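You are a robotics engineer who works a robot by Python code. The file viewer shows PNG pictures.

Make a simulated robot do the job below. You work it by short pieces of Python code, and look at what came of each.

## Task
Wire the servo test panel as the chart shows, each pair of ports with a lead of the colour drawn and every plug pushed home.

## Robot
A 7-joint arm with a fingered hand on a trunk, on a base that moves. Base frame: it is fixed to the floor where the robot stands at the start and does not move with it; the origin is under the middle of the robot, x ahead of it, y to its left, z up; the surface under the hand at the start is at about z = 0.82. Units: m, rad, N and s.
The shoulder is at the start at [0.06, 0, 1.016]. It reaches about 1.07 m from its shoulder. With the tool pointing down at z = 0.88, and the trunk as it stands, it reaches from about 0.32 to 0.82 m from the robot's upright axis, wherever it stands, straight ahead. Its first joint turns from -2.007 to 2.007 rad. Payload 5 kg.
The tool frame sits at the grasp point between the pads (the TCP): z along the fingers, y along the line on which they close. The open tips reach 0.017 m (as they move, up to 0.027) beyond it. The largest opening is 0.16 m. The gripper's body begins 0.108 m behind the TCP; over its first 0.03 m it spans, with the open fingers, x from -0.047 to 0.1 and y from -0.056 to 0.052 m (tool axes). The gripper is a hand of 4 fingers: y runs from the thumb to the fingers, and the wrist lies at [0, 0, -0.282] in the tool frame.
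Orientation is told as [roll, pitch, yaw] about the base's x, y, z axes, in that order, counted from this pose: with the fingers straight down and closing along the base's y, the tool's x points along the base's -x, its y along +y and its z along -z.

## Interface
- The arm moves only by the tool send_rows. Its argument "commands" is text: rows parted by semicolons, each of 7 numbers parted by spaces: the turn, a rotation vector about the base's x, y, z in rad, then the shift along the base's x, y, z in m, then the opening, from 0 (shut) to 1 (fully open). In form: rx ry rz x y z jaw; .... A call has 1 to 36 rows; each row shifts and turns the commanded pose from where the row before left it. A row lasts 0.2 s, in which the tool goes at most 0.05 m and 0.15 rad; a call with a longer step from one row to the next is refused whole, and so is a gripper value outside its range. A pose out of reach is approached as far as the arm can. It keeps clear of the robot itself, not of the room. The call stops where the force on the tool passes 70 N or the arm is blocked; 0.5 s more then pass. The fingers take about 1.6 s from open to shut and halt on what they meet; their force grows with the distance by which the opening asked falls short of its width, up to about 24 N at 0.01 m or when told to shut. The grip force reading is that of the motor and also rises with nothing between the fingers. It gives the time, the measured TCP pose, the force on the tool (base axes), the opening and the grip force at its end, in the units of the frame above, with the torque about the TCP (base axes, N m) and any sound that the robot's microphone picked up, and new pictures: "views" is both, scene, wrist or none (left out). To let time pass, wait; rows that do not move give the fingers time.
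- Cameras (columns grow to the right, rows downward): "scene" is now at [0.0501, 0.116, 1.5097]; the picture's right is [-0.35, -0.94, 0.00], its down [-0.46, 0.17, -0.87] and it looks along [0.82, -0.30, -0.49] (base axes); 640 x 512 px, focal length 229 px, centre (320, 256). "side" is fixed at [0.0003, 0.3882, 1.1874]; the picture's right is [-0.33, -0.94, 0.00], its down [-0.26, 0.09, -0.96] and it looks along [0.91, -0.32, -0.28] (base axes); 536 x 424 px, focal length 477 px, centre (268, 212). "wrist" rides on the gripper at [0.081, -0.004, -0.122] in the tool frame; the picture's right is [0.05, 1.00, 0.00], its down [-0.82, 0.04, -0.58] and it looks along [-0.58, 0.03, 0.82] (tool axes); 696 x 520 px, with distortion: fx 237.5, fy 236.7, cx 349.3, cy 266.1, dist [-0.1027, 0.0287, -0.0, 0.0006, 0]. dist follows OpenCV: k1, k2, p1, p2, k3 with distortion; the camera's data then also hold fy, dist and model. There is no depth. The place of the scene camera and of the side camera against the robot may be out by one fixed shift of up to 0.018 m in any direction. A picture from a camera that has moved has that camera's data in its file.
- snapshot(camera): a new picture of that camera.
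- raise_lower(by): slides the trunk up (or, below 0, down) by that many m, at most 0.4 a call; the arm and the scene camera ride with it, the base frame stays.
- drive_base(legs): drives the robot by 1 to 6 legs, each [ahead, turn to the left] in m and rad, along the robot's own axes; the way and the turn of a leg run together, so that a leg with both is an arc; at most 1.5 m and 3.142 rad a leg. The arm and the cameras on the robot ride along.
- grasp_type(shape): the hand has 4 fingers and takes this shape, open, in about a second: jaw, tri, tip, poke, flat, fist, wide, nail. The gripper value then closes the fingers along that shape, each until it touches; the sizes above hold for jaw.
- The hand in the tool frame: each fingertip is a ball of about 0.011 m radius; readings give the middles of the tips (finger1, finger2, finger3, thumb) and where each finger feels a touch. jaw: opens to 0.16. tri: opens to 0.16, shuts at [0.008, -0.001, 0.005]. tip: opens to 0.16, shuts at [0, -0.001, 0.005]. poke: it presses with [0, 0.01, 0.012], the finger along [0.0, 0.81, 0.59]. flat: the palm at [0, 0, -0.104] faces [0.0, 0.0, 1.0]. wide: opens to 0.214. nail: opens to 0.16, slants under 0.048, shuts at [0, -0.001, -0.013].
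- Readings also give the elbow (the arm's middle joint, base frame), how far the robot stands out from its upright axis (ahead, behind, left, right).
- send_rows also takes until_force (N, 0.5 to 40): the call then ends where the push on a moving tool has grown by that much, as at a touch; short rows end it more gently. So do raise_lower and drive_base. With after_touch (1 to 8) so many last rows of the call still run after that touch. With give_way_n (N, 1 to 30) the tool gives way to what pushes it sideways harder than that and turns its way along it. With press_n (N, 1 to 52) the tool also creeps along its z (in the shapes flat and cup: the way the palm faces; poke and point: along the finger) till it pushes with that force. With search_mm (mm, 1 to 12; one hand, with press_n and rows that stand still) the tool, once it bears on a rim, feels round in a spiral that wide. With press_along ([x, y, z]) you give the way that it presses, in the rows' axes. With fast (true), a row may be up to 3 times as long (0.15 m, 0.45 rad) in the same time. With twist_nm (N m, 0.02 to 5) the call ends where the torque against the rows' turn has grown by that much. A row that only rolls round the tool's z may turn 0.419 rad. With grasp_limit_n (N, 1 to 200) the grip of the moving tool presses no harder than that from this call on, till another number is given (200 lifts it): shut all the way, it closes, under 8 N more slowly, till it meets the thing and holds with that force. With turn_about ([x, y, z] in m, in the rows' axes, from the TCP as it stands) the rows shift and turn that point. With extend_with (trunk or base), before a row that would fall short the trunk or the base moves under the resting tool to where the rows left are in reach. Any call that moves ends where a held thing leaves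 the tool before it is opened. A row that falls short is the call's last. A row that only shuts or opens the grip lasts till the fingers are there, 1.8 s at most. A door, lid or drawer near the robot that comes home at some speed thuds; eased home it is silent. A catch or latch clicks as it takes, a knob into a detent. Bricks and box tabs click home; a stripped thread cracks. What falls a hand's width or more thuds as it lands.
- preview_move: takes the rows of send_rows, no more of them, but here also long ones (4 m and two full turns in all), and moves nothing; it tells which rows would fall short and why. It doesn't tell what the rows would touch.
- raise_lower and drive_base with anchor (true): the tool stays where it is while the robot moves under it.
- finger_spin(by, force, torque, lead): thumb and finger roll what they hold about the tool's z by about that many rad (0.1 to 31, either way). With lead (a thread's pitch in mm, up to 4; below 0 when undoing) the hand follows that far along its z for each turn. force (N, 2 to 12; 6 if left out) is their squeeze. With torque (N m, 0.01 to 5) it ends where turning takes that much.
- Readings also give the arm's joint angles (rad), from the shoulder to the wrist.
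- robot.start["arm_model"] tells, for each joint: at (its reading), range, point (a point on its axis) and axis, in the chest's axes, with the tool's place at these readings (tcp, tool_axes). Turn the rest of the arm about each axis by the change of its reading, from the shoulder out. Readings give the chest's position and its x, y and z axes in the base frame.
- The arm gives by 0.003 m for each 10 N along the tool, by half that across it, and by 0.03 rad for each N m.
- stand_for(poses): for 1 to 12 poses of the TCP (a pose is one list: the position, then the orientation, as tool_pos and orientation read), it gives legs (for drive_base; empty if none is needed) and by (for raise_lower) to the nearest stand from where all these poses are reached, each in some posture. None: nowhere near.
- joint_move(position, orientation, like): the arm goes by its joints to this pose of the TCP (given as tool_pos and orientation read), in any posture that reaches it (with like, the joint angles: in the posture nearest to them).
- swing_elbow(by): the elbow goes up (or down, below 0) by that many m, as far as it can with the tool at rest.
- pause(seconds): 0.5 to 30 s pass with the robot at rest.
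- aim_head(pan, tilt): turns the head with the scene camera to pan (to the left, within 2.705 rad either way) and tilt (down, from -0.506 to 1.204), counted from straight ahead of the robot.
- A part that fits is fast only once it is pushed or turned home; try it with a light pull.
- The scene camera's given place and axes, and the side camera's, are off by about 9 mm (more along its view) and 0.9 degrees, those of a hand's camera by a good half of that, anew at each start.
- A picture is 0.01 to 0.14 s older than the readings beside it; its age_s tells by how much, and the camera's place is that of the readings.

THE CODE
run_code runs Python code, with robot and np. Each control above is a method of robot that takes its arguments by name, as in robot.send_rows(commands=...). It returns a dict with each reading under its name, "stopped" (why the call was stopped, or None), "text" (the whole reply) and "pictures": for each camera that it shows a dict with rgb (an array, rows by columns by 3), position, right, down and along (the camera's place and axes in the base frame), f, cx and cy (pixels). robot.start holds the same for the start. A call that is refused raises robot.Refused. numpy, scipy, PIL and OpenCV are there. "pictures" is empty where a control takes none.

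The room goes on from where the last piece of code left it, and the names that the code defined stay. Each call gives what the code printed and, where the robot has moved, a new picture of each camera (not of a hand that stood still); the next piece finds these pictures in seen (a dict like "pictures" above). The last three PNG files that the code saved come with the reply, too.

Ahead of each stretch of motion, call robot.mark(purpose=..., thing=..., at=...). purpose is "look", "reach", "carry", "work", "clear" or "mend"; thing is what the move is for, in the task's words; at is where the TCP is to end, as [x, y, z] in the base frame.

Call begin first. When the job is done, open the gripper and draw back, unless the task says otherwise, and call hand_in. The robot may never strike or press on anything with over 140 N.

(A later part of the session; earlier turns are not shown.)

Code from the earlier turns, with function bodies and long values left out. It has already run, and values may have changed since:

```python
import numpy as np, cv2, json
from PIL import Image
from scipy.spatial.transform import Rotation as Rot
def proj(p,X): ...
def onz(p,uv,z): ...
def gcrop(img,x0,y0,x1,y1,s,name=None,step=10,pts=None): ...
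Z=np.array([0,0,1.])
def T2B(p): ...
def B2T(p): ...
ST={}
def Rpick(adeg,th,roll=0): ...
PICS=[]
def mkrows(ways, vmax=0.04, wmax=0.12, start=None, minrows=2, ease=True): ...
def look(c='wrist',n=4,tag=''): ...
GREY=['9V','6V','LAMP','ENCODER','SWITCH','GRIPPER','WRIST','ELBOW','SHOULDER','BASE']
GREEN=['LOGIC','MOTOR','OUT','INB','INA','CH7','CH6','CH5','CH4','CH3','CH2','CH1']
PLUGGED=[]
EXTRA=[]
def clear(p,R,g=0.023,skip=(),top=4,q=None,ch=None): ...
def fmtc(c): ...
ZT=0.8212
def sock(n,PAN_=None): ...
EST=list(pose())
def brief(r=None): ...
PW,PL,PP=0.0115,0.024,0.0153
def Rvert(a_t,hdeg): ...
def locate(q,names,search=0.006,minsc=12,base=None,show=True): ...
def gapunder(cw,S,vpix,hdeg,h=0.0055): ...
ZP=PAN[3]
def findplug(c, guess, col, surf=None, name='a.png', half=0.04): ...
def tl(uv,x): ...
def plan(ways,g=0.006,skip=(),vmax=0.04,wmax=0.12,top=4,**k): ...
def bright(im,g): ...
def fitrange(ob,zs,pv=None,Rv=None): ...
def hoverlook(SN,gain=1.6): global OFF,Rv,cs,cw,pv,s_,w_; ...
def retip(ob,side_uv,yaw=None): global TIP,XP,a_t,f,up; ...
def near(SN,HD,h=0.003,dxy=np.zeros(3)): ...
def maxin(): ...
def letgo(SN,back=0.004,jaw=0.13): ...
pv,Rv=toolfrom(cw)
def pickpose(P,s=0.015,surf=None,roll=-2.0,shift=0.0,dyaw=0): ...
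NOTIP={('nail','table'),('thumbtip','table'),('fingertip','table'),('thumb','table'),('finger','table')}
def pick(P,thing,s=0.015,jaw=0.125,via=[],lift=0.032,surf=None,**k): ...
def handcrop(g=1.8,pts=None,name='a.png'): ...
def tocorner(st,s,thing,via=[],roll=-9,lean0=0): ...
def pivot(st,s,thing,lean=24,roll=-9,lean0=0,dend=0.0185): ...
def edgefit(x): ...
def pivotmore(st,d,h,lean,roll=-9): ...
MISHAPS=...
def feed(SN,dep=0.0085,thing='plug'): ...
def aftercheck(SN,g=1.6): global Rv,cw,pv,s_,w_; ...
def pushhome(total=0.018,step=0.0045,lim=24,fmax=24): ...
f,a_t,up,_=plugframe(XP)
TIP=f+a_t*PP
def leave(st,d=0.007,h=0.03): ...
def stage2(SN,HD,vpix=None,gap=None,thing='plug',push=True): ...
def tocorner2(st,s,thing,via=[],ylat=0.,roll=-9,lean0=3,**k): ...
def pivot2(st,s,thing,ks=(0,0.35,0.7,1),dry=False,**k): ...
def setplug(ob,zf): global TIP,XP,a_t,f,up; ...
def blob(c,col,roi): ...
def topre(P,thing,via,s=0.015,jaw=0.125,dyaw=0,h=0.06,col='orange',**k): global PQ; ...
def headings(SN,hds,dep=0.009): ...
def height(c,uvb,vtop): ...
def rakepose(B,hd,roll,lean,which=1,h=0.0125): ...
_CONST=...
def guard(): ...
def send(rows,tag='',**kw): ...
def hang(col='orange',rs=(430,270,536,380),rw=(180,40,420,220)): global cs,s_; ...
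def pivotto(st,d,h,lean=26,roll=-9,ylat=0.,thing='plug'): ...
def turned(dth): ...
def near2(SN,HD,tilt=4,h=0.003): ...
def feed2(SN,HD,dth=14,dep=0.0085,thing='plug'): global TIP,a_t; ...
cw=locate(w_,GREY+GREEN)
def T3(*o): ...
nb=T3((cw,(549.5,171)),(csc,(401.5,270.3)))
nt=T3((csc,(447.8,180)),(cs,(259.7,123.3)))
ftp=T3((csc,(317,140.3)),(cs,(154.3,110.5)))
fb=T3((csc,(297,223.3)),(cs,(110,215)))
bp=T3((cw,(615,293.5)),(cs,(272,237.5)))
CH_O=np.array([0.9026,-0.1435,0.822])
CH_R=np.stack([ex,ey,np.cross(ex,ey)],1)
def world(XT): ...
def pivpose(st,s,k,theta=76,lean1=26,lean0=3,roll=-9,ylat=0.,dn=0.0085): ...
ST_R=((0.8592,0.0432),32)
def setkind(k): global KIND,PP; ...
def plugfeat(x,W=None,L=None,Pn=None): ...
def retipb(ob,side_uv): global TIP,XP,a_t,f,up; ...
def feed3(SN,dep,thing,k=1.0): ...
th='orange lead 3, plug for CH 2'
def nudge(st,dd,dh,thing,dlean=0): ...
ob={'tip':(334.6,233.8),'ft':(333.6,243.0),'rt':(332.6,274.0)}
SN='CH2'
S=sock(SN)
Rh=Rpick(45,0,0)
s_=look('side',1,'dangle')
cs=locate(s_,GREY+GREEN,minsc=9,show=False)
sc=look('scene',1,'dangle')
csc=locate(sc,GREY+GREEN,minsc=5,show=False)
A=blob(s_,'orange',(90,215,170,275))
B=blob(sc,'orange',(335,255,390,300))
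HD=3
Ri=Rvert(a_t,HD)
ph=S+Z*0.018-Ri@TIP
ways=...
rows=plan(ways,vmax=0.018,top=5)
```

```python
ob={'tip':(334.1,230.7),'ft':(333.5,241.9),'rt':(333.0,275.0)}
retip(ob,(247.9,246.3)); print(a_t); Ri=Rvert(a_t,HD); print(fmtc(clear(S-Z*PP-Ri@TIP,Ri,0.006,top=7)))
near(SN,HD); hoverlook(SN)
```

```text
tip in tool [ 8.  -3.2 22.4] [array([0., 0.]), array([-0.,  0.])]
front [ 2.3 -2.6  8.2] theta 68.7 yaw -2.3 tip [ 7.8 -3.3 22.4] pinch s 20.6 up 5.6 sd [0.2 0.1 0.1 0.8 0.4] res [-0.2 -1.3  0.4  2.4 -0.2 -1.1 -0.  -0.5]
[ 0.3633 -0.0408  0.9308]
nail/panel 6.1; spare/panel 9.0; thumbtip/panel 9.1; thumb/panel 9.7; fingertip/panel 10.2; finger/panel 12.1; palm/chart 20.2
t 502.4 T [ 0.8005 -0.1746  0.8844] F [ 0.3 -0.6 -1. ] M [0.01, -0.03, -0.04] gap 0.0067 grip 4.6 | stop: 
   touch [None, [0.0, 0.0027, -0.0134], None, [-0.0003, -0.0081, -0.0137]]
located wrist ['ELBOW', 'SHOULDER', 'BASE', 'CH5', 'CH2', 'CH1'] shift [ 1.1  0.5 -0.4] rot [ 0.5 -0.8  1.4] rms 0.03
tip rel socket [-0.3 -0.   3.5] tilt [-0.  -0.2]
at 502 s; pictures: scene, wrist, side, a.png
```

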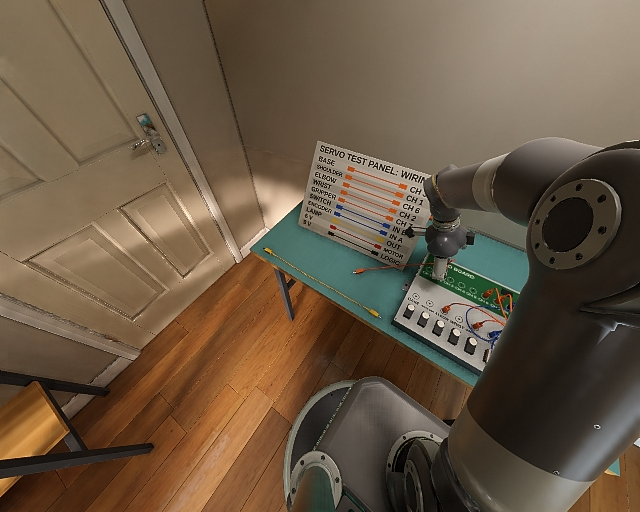

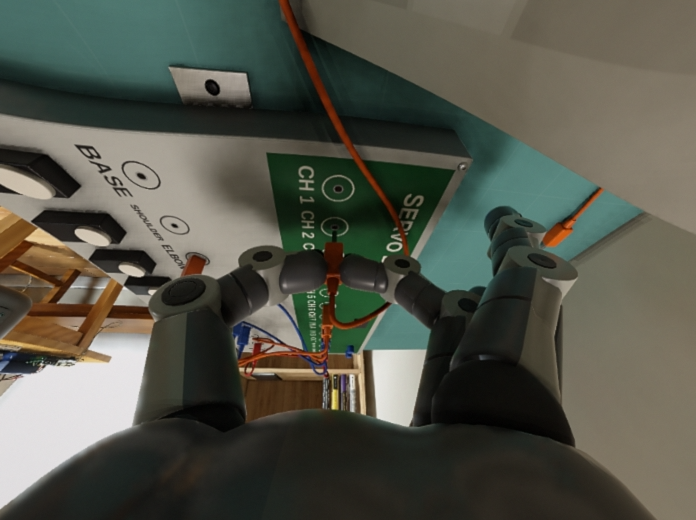

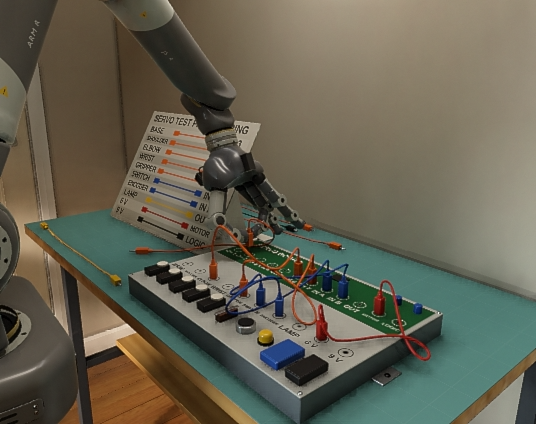

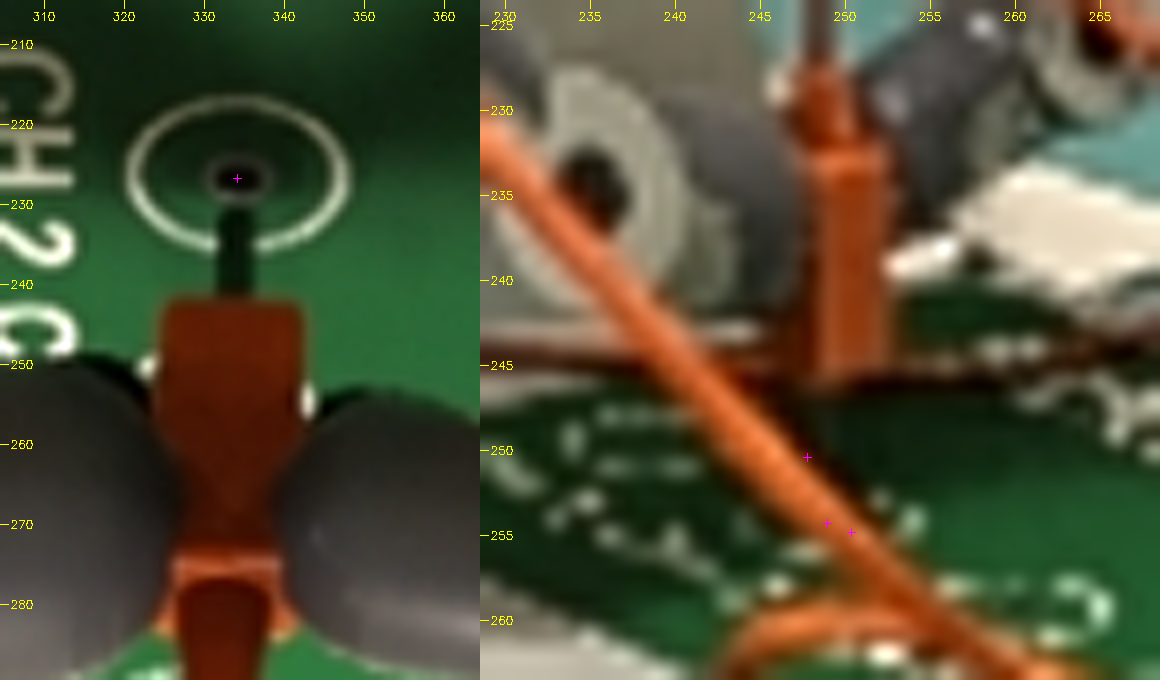

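```python
ok=feed2(SN,HD,13,0.0095,'orange plug'); aftercheck(SN,1.8)
```

```text
t 503.9 T [ 0.799  -0.174   0.8771] F [ 0.5 -0.3  0.6] M [-0.03, -0.02, 0.02] gap 0.0068 grip 5.2 | stop: 
   touch [None, [0.0001, 0.004, -0.0101], None, [0.0003, -0.0079, -0.0139]]
t 505.8 T [ 0.8018 -0.1735  0.8711] F [-0.8 -1.5  0.8] M [0.01, -0.01, 0.03] gap 0.0071 grip 4.8 | stop: 
   touch [None, [-0.0005, 0.0034, -0.0101], None, [-0.0003, -0.0078, -0.0143]]
tip rel socket [-1.2  0.5 -8. ]
at 506 s; pictures: scene, wrist, side, a.png
```

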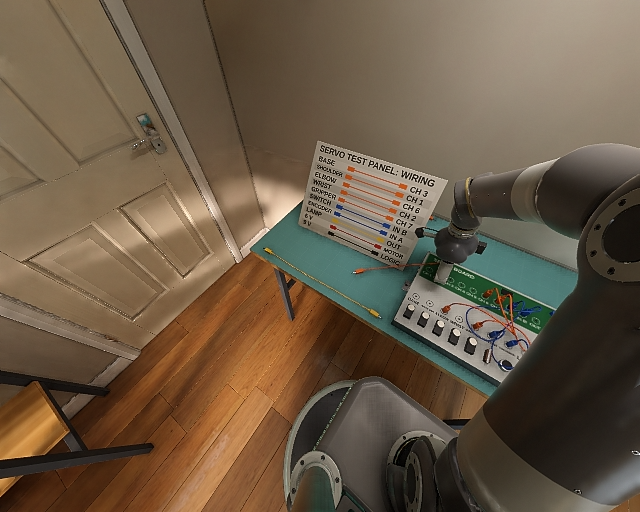

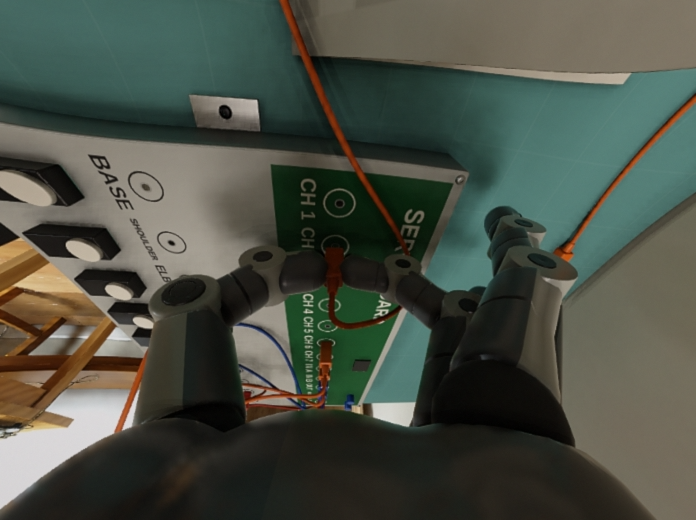

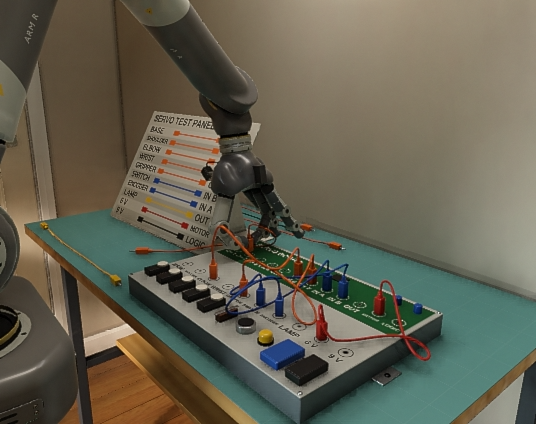

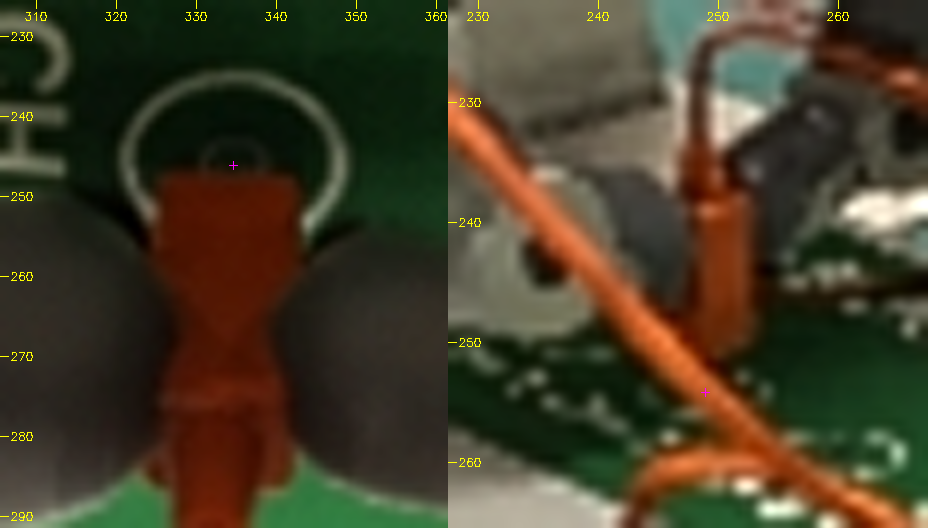

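```python
print(stage2(SN,HD,247.2,thing='orange plug')); aftercheck(SN,1.8)
cs=locate(s_,GREY+GREEN,minsc=9,show=False); sc=look('scene',4,'x'); csc=locate(sc,GREY+GREEN,minsc=5,show=False)
P=findplug(csc,np.array([0.99,-0.04,50]),'orange',name='b.png')
```

```text
gap 8.2
clearance: nail/panel 15.1@0; thumbtip/panel 17.3@0; thumb/panel 18.0@0 | rows 5 q [-0.26  0.32  0.    1.88 -0.3   1.1  -0.14]
t 509.9 T [ 0.8007 -0.1746  0.8884] F [-0.   0.8  1.5] M [0.01, -0.02, 0.03] gap 0.0026 grip 8.4 | stop: 
   mean force [-0.16, -0.17, 0.44]
   touch [None, [0.0011, 0.0015, -0.0096], None, [-0.0002, -0.0058, -0.0099]]
  F [-0.4 -0.6  5. ] z 0.8864  
  F [ 1.2 -0.5  7. ] z 0.8827  
  F [ 1.5  0.7 12.1] z 0.8804 snap 
** tool is 7.3 mm from its aim
  F [-0.5  2.9 16. ] z 0.8799
True
tip rel socket [0.7 0.7 1.1]
orange plug at [ 1.0184 -0.0607] dir 48.6 fit 0.92
at 514 s; pictures: scene, wrist, side, a.png, b.png
```

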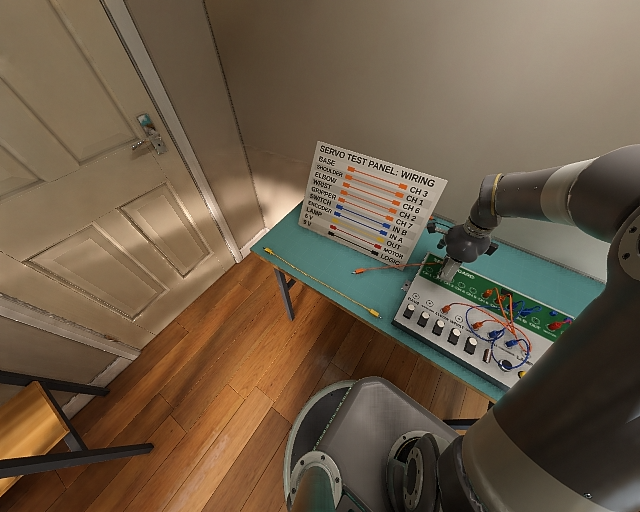

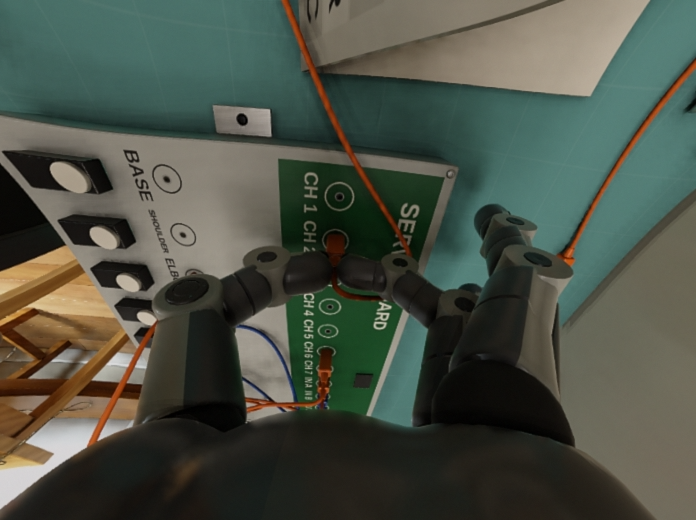

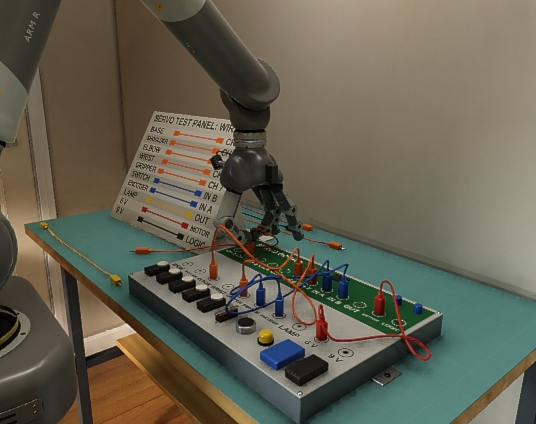

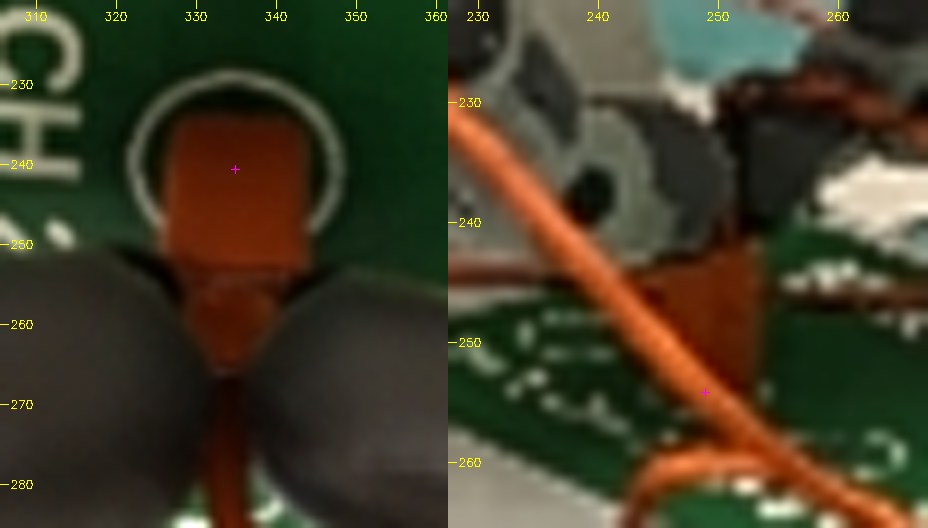

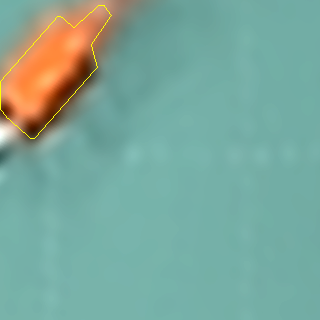

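```python
print('gap',gapunder(cw,S,233.8,HD)); PLUGGED.append('CH2')
P=findplug(csc,np.array([1.018,-0.06,48]),'orange',name=None); P2=findplug(cs,np.array([1.018,-0.06,48]),'orange',name=None)
letgo(SN); p,R=EST; th='orange lead 3, plug for WRIST'
P=topre(P,th,[(p+Z*0.06,R),(T2B([0.83,-0.09,ZP+0.115]),Rpick(35,0)),(T2B([0.95,-0.04,ZP+0.085]),Rpick(75,0))],s=0.0155,jaw=0.165,dyaw=82-P[2],h=0.055)
```

```text
gap -0.11525075107595305
orange plug at [ 1.0183 -0.0607] dir 49.2 fit 0.90
orange plug at [ 1.0187 -0.0606] dir 46.9 fit 0.92
at grip: spare/table 6.3; spare/chart 8.1; spare/chartfoot 20.2
clearance: spare/chart -0.3@5; nail/plug CH2 9.8@0; thumbtip/plug CH2 10.5@0; fingertip/plug CH2 11.1@0 | rows 17 q [-0.48  0.34  0.29  1.91 -0.37  1.03 -0.95]
t 519.2 T [ 1.0167 -0.0756  0.8759] F [-0.9  0.   0.2] M [-0.02, -0.03, -0.03] gap 0.0258 grip 0.2 | stop: 
OFF [ 1.2 -1.7 -1.3]
orange plug at [ 1.0194 -0.0601] dir 48.1 fit 1.00
at 519 s; pictures: scene, wrist, side, a.png
```

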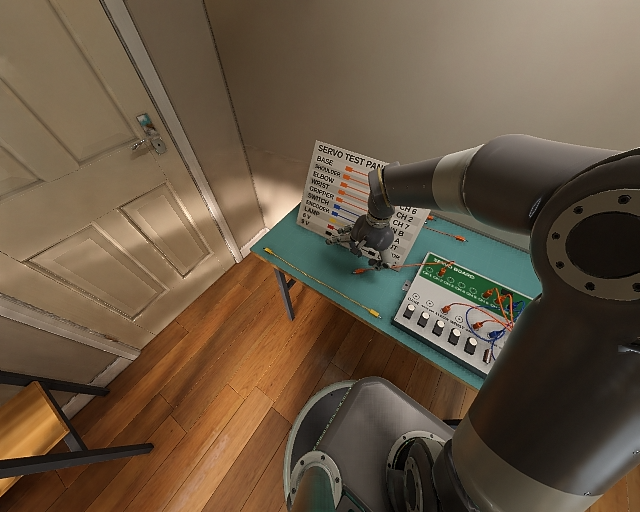

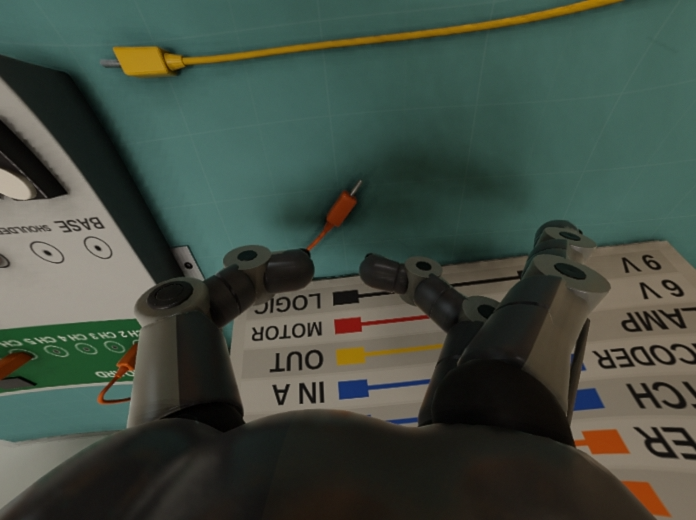

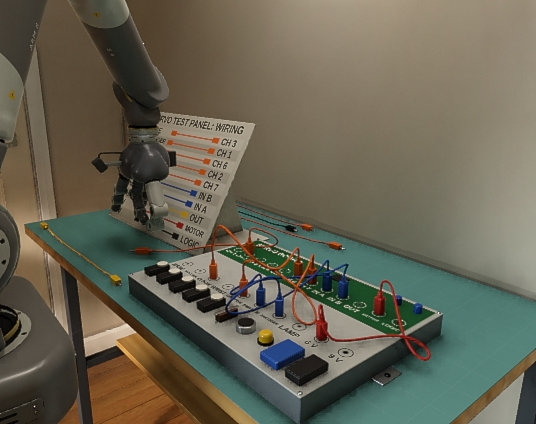

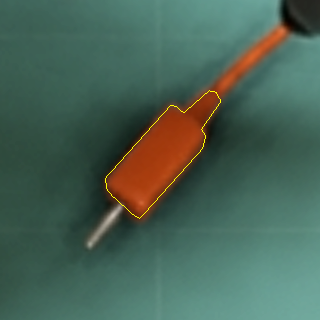

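```python
s_=look('side',5,'x'); cs=locate(s_,GREY+GREEN,minsc=9,show=False); sc=look('scene',5,'x'); csc=locate(sc,GREY+GREEN,minsc=5,show=False)
C=np.array([nb,fb,ftp,nt,bp]); 
gcrop(bright(cs['rgb'],1.3),100,100,290,262,5,'a.png',10,proj(cs,T2B(C)))
gcrop(bright(csc['rgb'],1.2),285,125,475,290,5,'b.png',10,proj(csc,T2B(C)))
gcrop(bright(cw['rgb'],1.4),200,220,696,320,2,'c.png',20,proj(cw,T2B(C[:2])))
_plan0=plan
def plan(ways,g=0.006,skip=(),vmax=0.04,wmax=0.12,top=4,minclear=0.5,**k):
    rows=mkrows(ways,vmax,wmax,start=tuple(EST),**k); p,R=EST[0].copy(),EST[1].copy(); bad=None
    for i,w in enumerate(rows):
        R=Rot.from_rotvec(w[:3]).as_matrix()@R; p=p+w[3:6]
        for v,a,b in clear(p,R,g,skip,top=4):
            lim=6.0 if b in('chart','wall') else minclear
            if v<lim and not(i<2 and b.startswith('plug')): bad=(a,b,v,i)
    r=_plan0(ways,g,skip,vmax,wmax,top,**k)
    if bad: print('TOO CLOSE',bad); return None
    return r
```

```text
at 519 s; pictures: a.png, b.png, c.png
```

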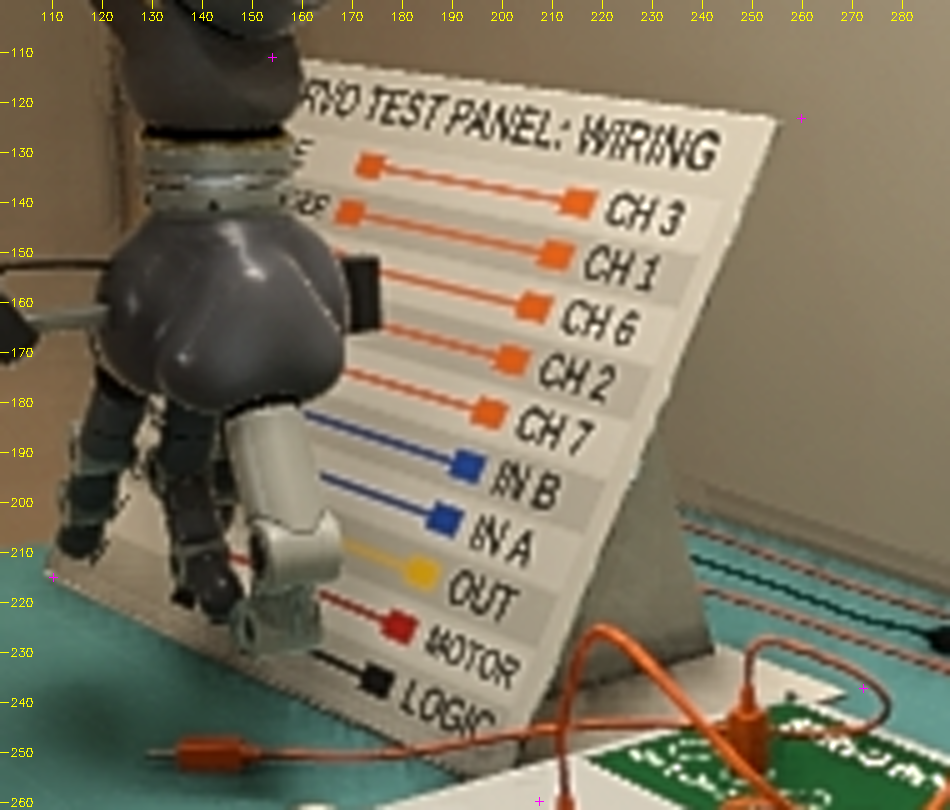

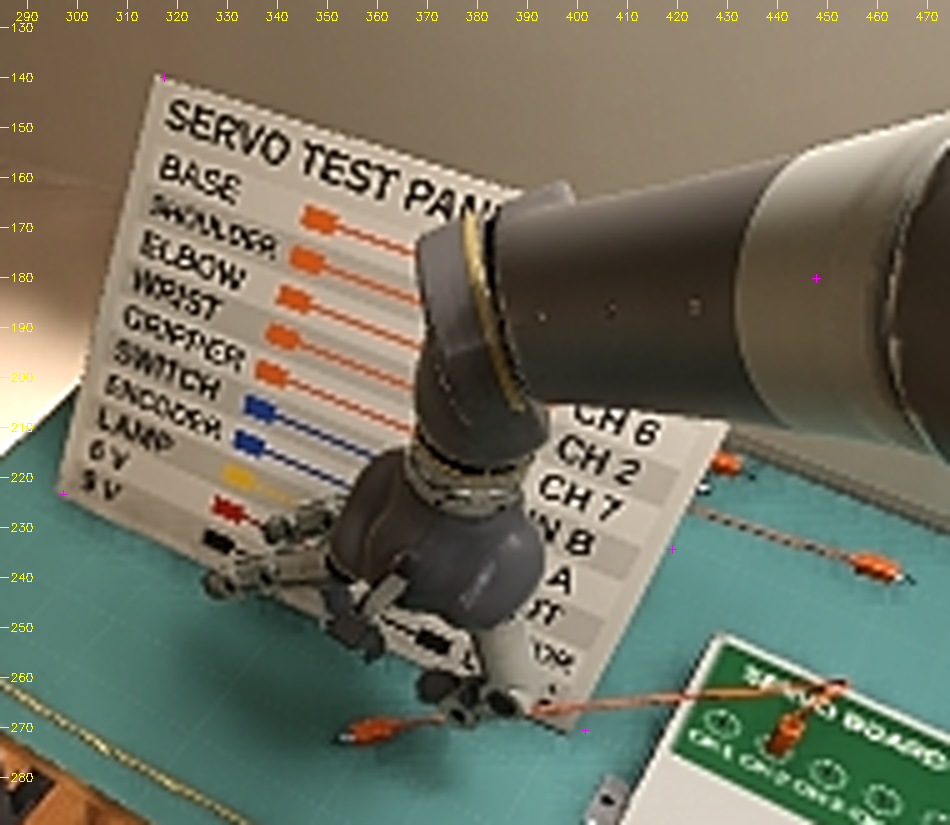

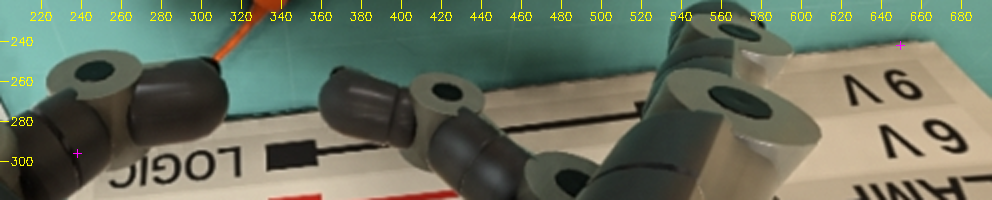

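```python
nb2=B2T(np.ravel(onz(csc,(398.7,270.5),0.8205))); fb2=B2T(np.ravel(onz(csc,(295.5,222.7),0.8227))); ft2=B2T(np.ravel(onz(csc,(315.5,139.7),1.0848)))
nb1=B2T(np.ravel(onz(csc,(401.5,270.3),0.8205))); fb1=B2T(np.ravel(onz(csc,(297,223.3),0.8227)))
print('shift near',(nb2-nb1)*1e3,'far',(fb2-fb1)*1e3,'top far',(ft2-ftp)*1e3)
dn_=(nb2-nb1)*[1,1,0]; df_=(fb2-fb1)*[1,1,0]; ang=(df_[1]-dn_[1])/0.419; print('turn deg',np.degrees(ang))
Rz=Rot.from_rotvec([0,0,ang]).as_matrix(); CH_O=CH_O+dn_; CH_R=Rz@CH_R; _CONST['CH_O']=CH_O.copy(); _CONST['CH_R']=CH_R.copy()
EXTRA[0]=('chartfoot',(0.904+dn_[0]-0.002,-0.329+dn_[1],0.8),(1.34,-0.14+dn_[1],ZT+0.004))
MISHAPS.append('t=517: a spare finger brushed the chart edge; chart slid about 1 cm, still upright')
print(proj(cs,T2B(CH_O+CH_R@np.array([0,0.3,0]))))
for hd in (82,85,88):
    pg,Rg=pickpose(P,0.0155,None,dyaw=hd-P[2]); print(hd,fmtc(clear(pg,Rg,0.0264,NOTIP,top=4)))
```

```text
shift near [7.4296 5.9854 0.    ] far [6.7775 0.723  0.    ] top far [6.5289 1.5907 0.0154]
turn deg -0.7196003140014423
[[255.0512 123.3718]]
82 spare/chart 6.3; spare/table 6.3; spare/chartfoot 15.5; finger/chart 47.7
85 spare/table 6.3; spare/chart 11.8; spare/chartfoot 21.2; finger/chart 50.0
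88 spare/table 6.3; spare/chart 17.4; spare/chartfoot 27.1; finger/chart 52.4
at 519 s; pictures: none, as the robot has not moved
```

```python
ok=pick(P,th,s=0.016,jaw=0.175,lift=0.05,dyaw=84-P[2]); print(ok)
w_=look('wrist',2,'pick'); handcrop(1.5)
```

```text
at grip: spare/table 6.3; spare/chart 9.7; spare/chartfoot 18.9
clearance: spare/chart 11.1@1; spare/table 12.3@1; spare/chartfoot 20.8@1; finger/chart 49.5@1 | rows 2 q [-0.5   0.41  0.29  1.96 -0.37  0.89 -0.89]
t 521.5 T [ 1.0191 -0.0638  0.8204] F [0.1 0.1 1.4] M [-0.02, 0.05, -0.01] gap 0.0277 grip 0.0 | stop: stopped in row 5: the force on the tool changed by as much as was aske
   touch [None, None, None, [-0.0001, -0.0275, -0.0017]]
over surface -0.8
t 525.0 T [ 1.0207 -0.0628  0.8687] F [0.5 0.2 1.1] M [0.02, -0.01, -0.02] gap 0.0089 grip 5.0 | stop: 
   touch [None, [0.0015, 0.0049, -0.0122], None, [-0.003, -0.008, -0.0131]]
True
at 525 s; pictures: scene, wrist, side, a.png
```

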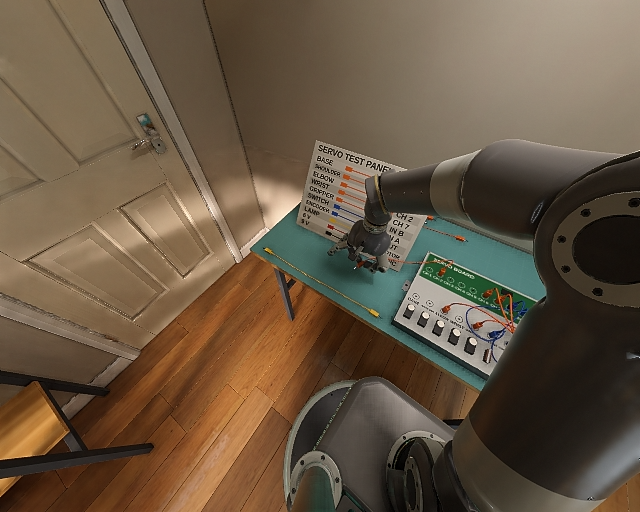

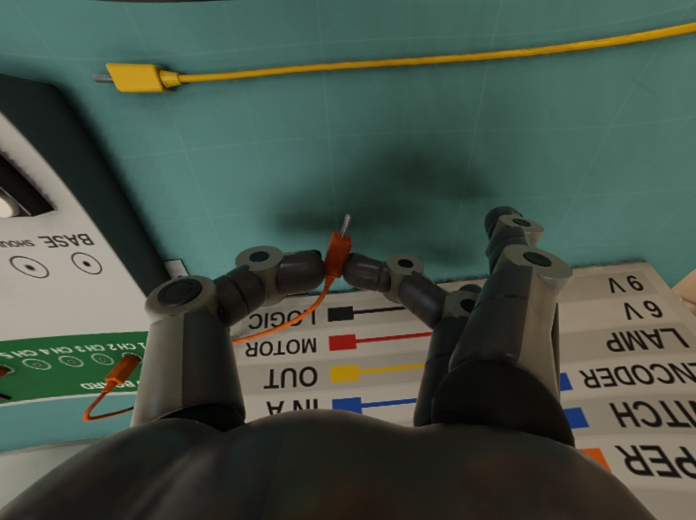

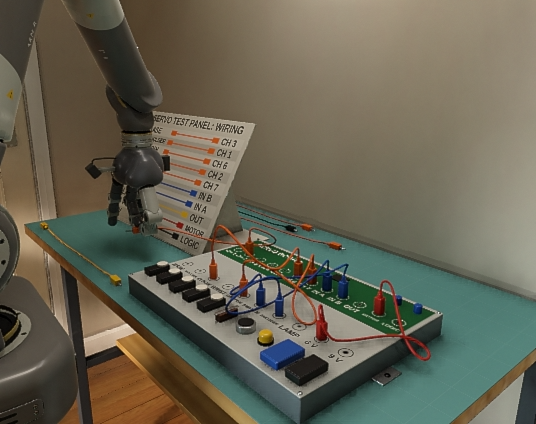

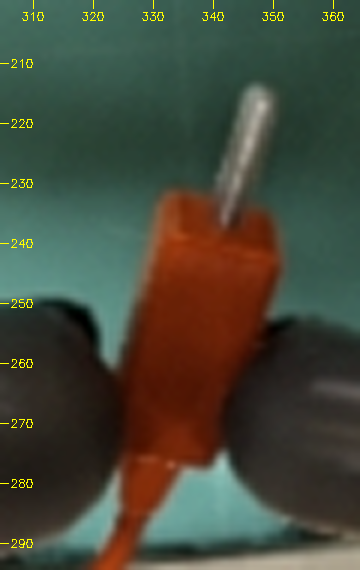

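```python
ST_R2=((0.8592,0.0432),35); OFF=T2B([0.0012,-0.0004,0])-T2B([0,0,0])
ok=tocorner2(ST_R2,0.0175,th,ylat=0.002,via=[(T2B([0.95,0.01,0.895]),Rpick(62,0,-2),0.)]); print(ok,np.round(ST['joint angles'],2))
b=gcrop(bright(w_['rgb'],1.5),305,200,365,295,6,None,10,proj(cw,[T2B([0.8592,0.0432,ZP])]))
if ok: ok=pivot2(ST_R2,0.0175,th,ylat=0.0015,theta=86)
Image.fromarray(np.hstack([b,handcrop(1.6,name=None)])).save('a.png')
```

```text
clearance: nail/panel 9.2@11; thumbtip/panel 14.3@11; thumb/panel 17.7@11; fingertip/panel 18.2@11 | rows 12 q [-0.38 -0.08  0.21  2.48 -0.09  0.8  -0.38]
t 527.8 T [0.8741 0.0469 0.8615] F [-0.2  0.9  0. ] M [-0.01, -0.01, 0.0] gap 0.0088 grip 4.8 | stop: 
   touch [None, [0.0011, 0.0042, -0.0119], None, [-0.0013, -0.0081, -0.013]]
OFF [ 1.2  0.  -0.6]
True [-0.38 -0.07  0.21  2.47 -0.1   0.82 -0.38]
clearance: spare/table 5.6@9; nail/panel 6.7@1; thumbtip/panel 7.1@9 | rows 10 q [-0.24  0.07 -0.    2.52  0.5   0.88 -1.28]
t 530.1 T [0.8768 0.0486 0.8384] F [-0.  -0.1  2.9] M [-0.03, 0.05, 0.04] gap 0.006 grip 4.2 | stop: 
   touch [None, [-0.0004, 0.0039, -0.0101], None, [0.0002, -0.0076, -0.0078]]
no rings
OFF [-0.2 -0.5 -0.8]
visual - wanted [1.4 0.  1.2]
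at 530 s; pictures: scene, wrist, side, a.png
```

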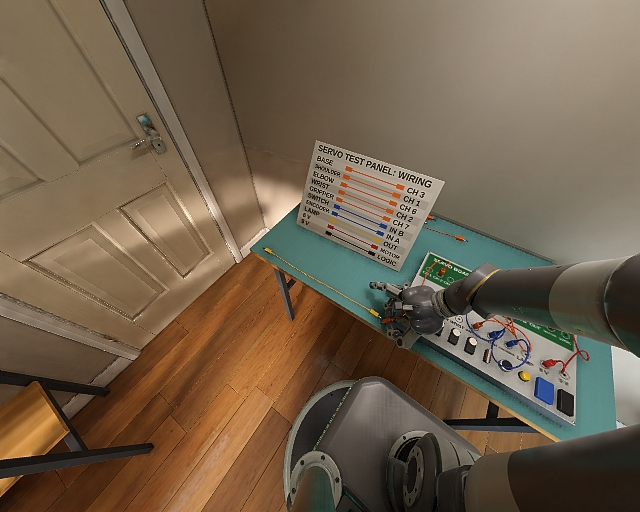

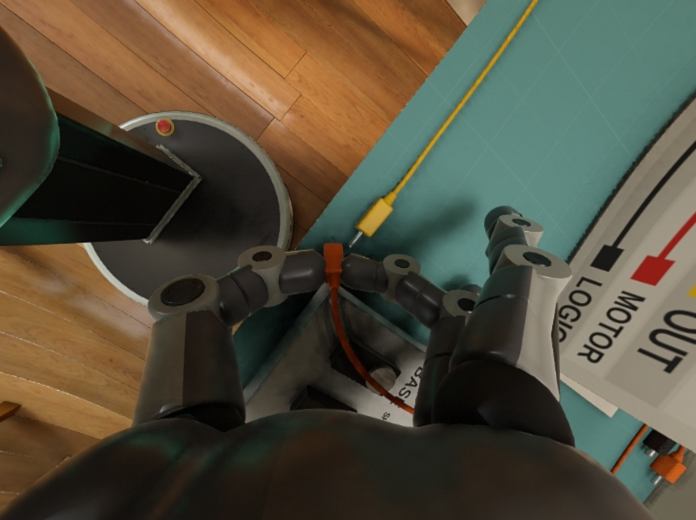

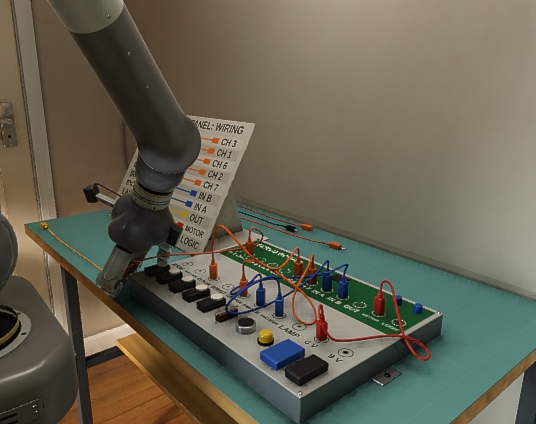

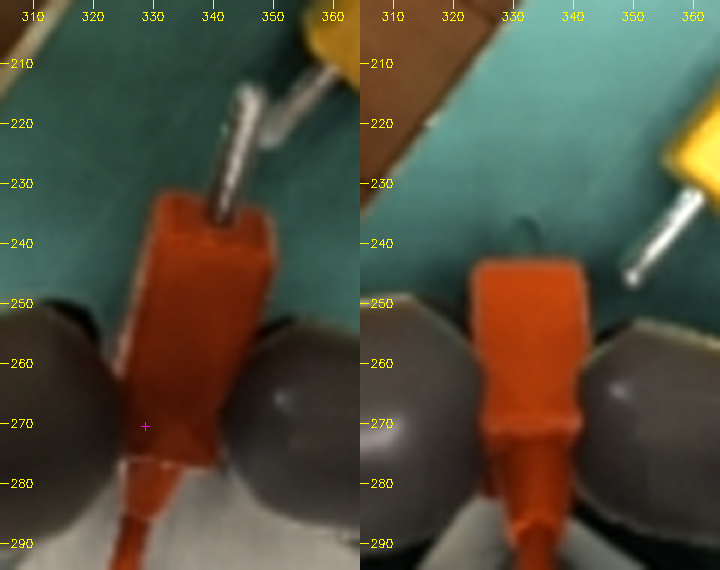

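```python
ob={'tip':(332.0,236.0),'ft':(332.6,242.6),'rt':(333.2,270.0)}; setplug(ob,0.0065)
SN='WRIST'; S=sock(SN); headings(SN,(-55,-48,-40,30,38,45,52))
scs=[p for p in PICS if p['cam']=='scene']; print([(p['st']['time_s'],p['tag']) for p in scs[-5:]])
csc=locate([p for p in scs if abs(p['st']['time_s']-382)<1.5][-1],GREY+GREEN,minsc=5,show=False); csc2=locate(scs[-1],GREY+GREEN,minsc=5,show=False)
cs=locate([p for p in PICS if p['cam']=='side' and p['tag']=='x'][-1],GREY+GREEN,minsc=9,show=False)
col=[S+Z*h for h in(0,0.03,0.06,0.09)]
gcrop(bright(csc2['rgb'],1.2),430,270,540,370,9,'a.png',10,proj(csc2,col)); gcrop(bright(cs['rgb'],1.3),190,215,335,330,7,'b.png',10,proj(cs,col))
p=[p for p in PICS if p['cam']=='wrist' and abs(p['st']['time_s']-406.9)<8]; print([(q['tag'],q['st']['time_s']) for q in p])
```

```text
TIP [ 3.8 -4.5 21.6] axis [ 0.15 -0.08  0.99]
-55 thumb/plug ELBOW 0.2; spare/panel 2.7; finger/plug GRIPPER 6.0; thumb/parts 7.7 || open spare/plug CH7 -3.5; thumb/plug ELBOW 1.0 || home thumb/plug ELBOW 2.9; finger/plug GRIPPER 4.6
-48 spare/panel 2.7; thumb/plug ELBOW 4.4; thumb/parts 4.9; spare/plug CH6 8.1 || open spare/plug CH7 -12.7; spare/plug CH6 2.6 || home thumb/plug ELBOW 6.9; spare/plug CH6 8.1
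-40 spare/plug CH6 -0.2; thumb/parts 2.5; spare/panel 2.7; thumb/plug ELBOW 9.0 || open spare/plug CH6 -11.8; thumb/parts 0.7 || home spare/plug CH6 0.3; spare/panel 8.5
30 thumb/parts 0.4; spare/panel 2.7; nail/panel 12.0; thumbtip/panel 13.9 || open thumb/parts -0.1; spare/plug CH2 1.7 || home spare/panel 8.5; thumb/parts 12.8
38 thumb/parts 1.1; spare/panel 2.7; finger/plug ELBOW 10.3; nail/panel 12.0 || open thumb/parts -0.1; finger/plug ELBOW 11.0 || home spare/panel 8.5; thumb/plug GRIPPER 11.9
45 thumb/parts 2.4; spare/panel 2.7; finger/plug ELBOW 6.4; thumb/plug GRIPPER 9.6 || open spare/plug CH2 0.5; thumb/parts 0.7 || home spare/panel 8.5; thumb/plug GRIPPER 8.6
52 finger/plug ELBOW 2.5; spare/panel 2.7; thumb/parts 4.4; thumb/plug GRIPPER 5.5 || open spare/plug CH2 -2.7; thumb/parts 2.5 || home thumb/plug GRIPPER 4.6; finger/plug ELBOW 6.2
[(265.1, 'x'), (382.3, 'x'), (492.8, 'dangle'), (513.7, 'x'), (519.2, 'x')]
[('corner', 400.2), ('pivot', 402.7)]
at 530 s; pictures: a.png, b.png
```

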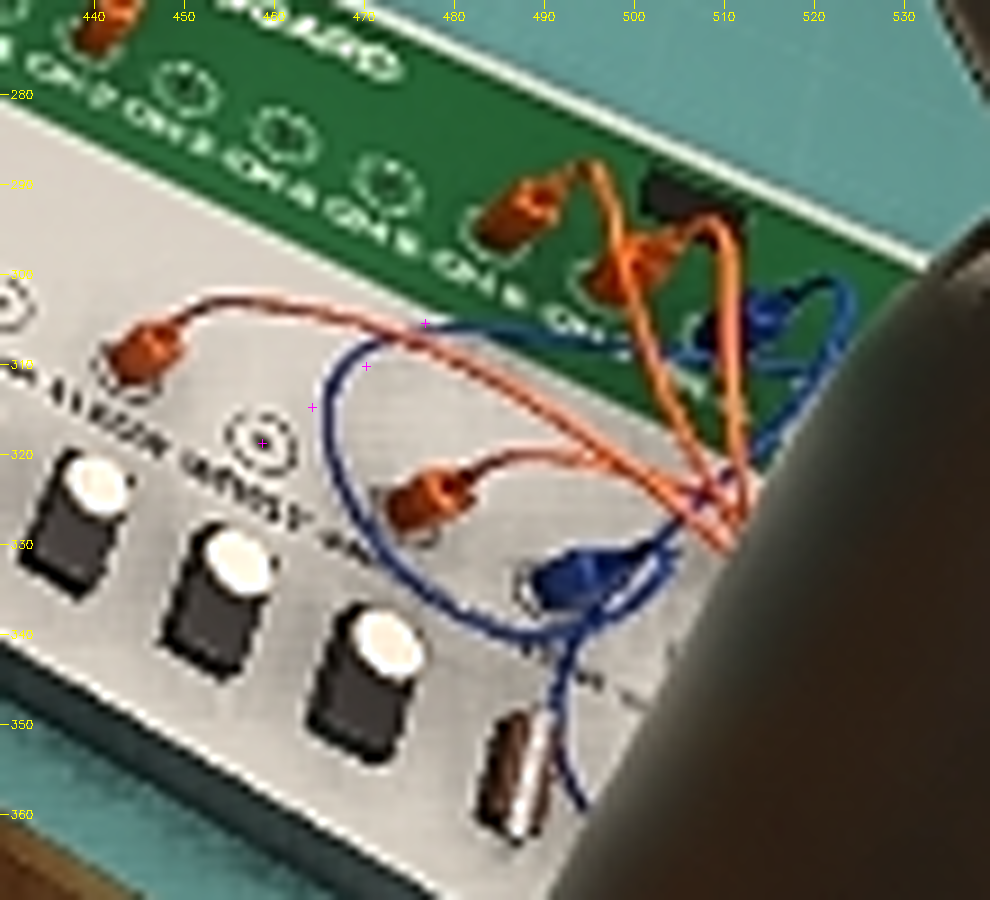

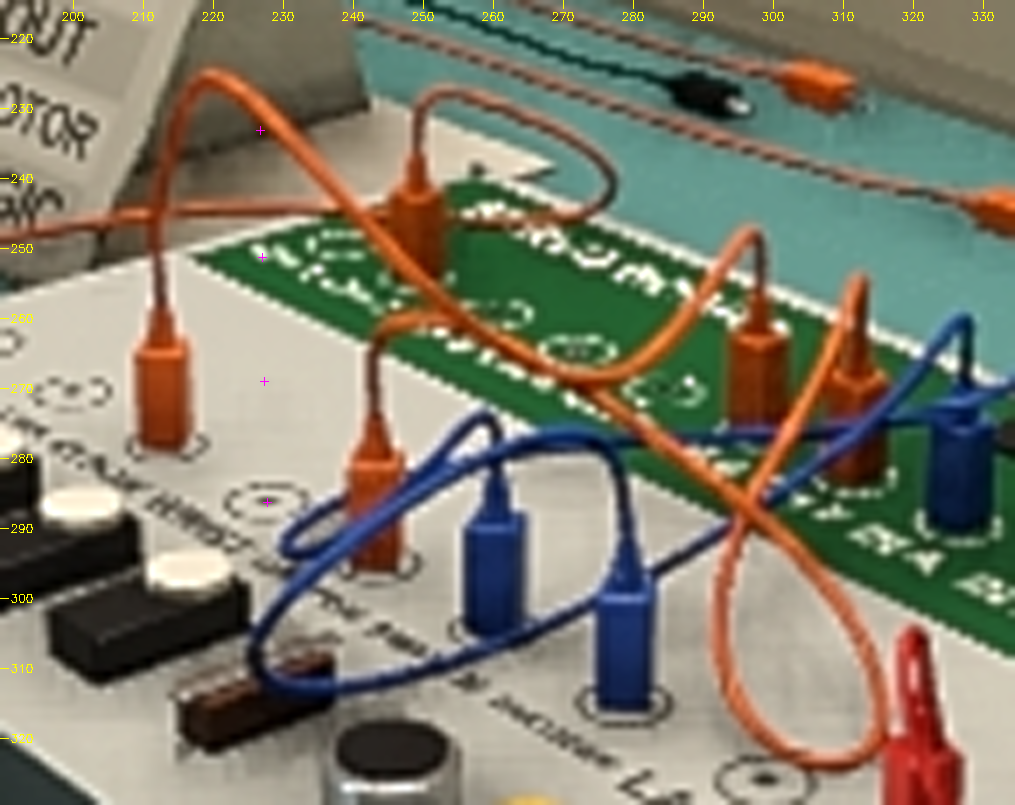

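```python
HD=38; Ri=Rvert(a_t,HD); ph=S+Z*0.02-Ri@TIP; dv=lambda u,v,z=0:T2B([u,v,z])-T2B([0,0,0])
ways=leave(ST_R2)+[(T2B([0.84,0.035,ZP+0.10]),Rpick(38,5,-3),0.),(T2B([0.75,-0.015,ZP+0.138]),Ri,0.),(ph+dv(-0.003,0.02,0.085),Ri,0.),(ph+dv(-0.002,0.014,0.04),Ri,0.),(ph+dv(0,0.002,0.008),Ri,0.),(ph,Ri,0.)]
rows=plan(ways,vmax=0.022,top=5)
if rows is not None:
    robot.mark(purpose='carry',thing=th,at=list(ph)); send(rows); brief(); hoverlook(SN)
```

```text
clearance: thumbtip/panel 11.0@0; spare/table 11.5@0; fingertip/panel 13.2@0; nail/loose Y 14.3@0; thumb/panel 14.3@0 | rows 20 q [-0.16 -0.07 -0.    2.36 -0.34  0.83 -0.69]
t 534.9 T [ 0.7123 -0.062   0.8986] F [ 0.8  0.4 -1.1] M [-0.01, -0.03, 0.0] gap 0.0041 grip 5.4 | stop: 
   touch [None, [-0.0001, 0.0037, -0.0097], None, [0.0002, -0.0078, -0.0079]]
located wrist ['WRIST', 'SHOULDER', 'BASE', 'CH7', 'CH4', 'CH3', 'CH1'] shift [-0.4  0.7 -0.3] rot [-0.9 -0.8  0.3] rms 0.03
tip rel socket [-1.1 -0.5 20.7] tilt [ 0.1 -0. ]
at 535 s; pictures: scene, wrist, side, a.png
```

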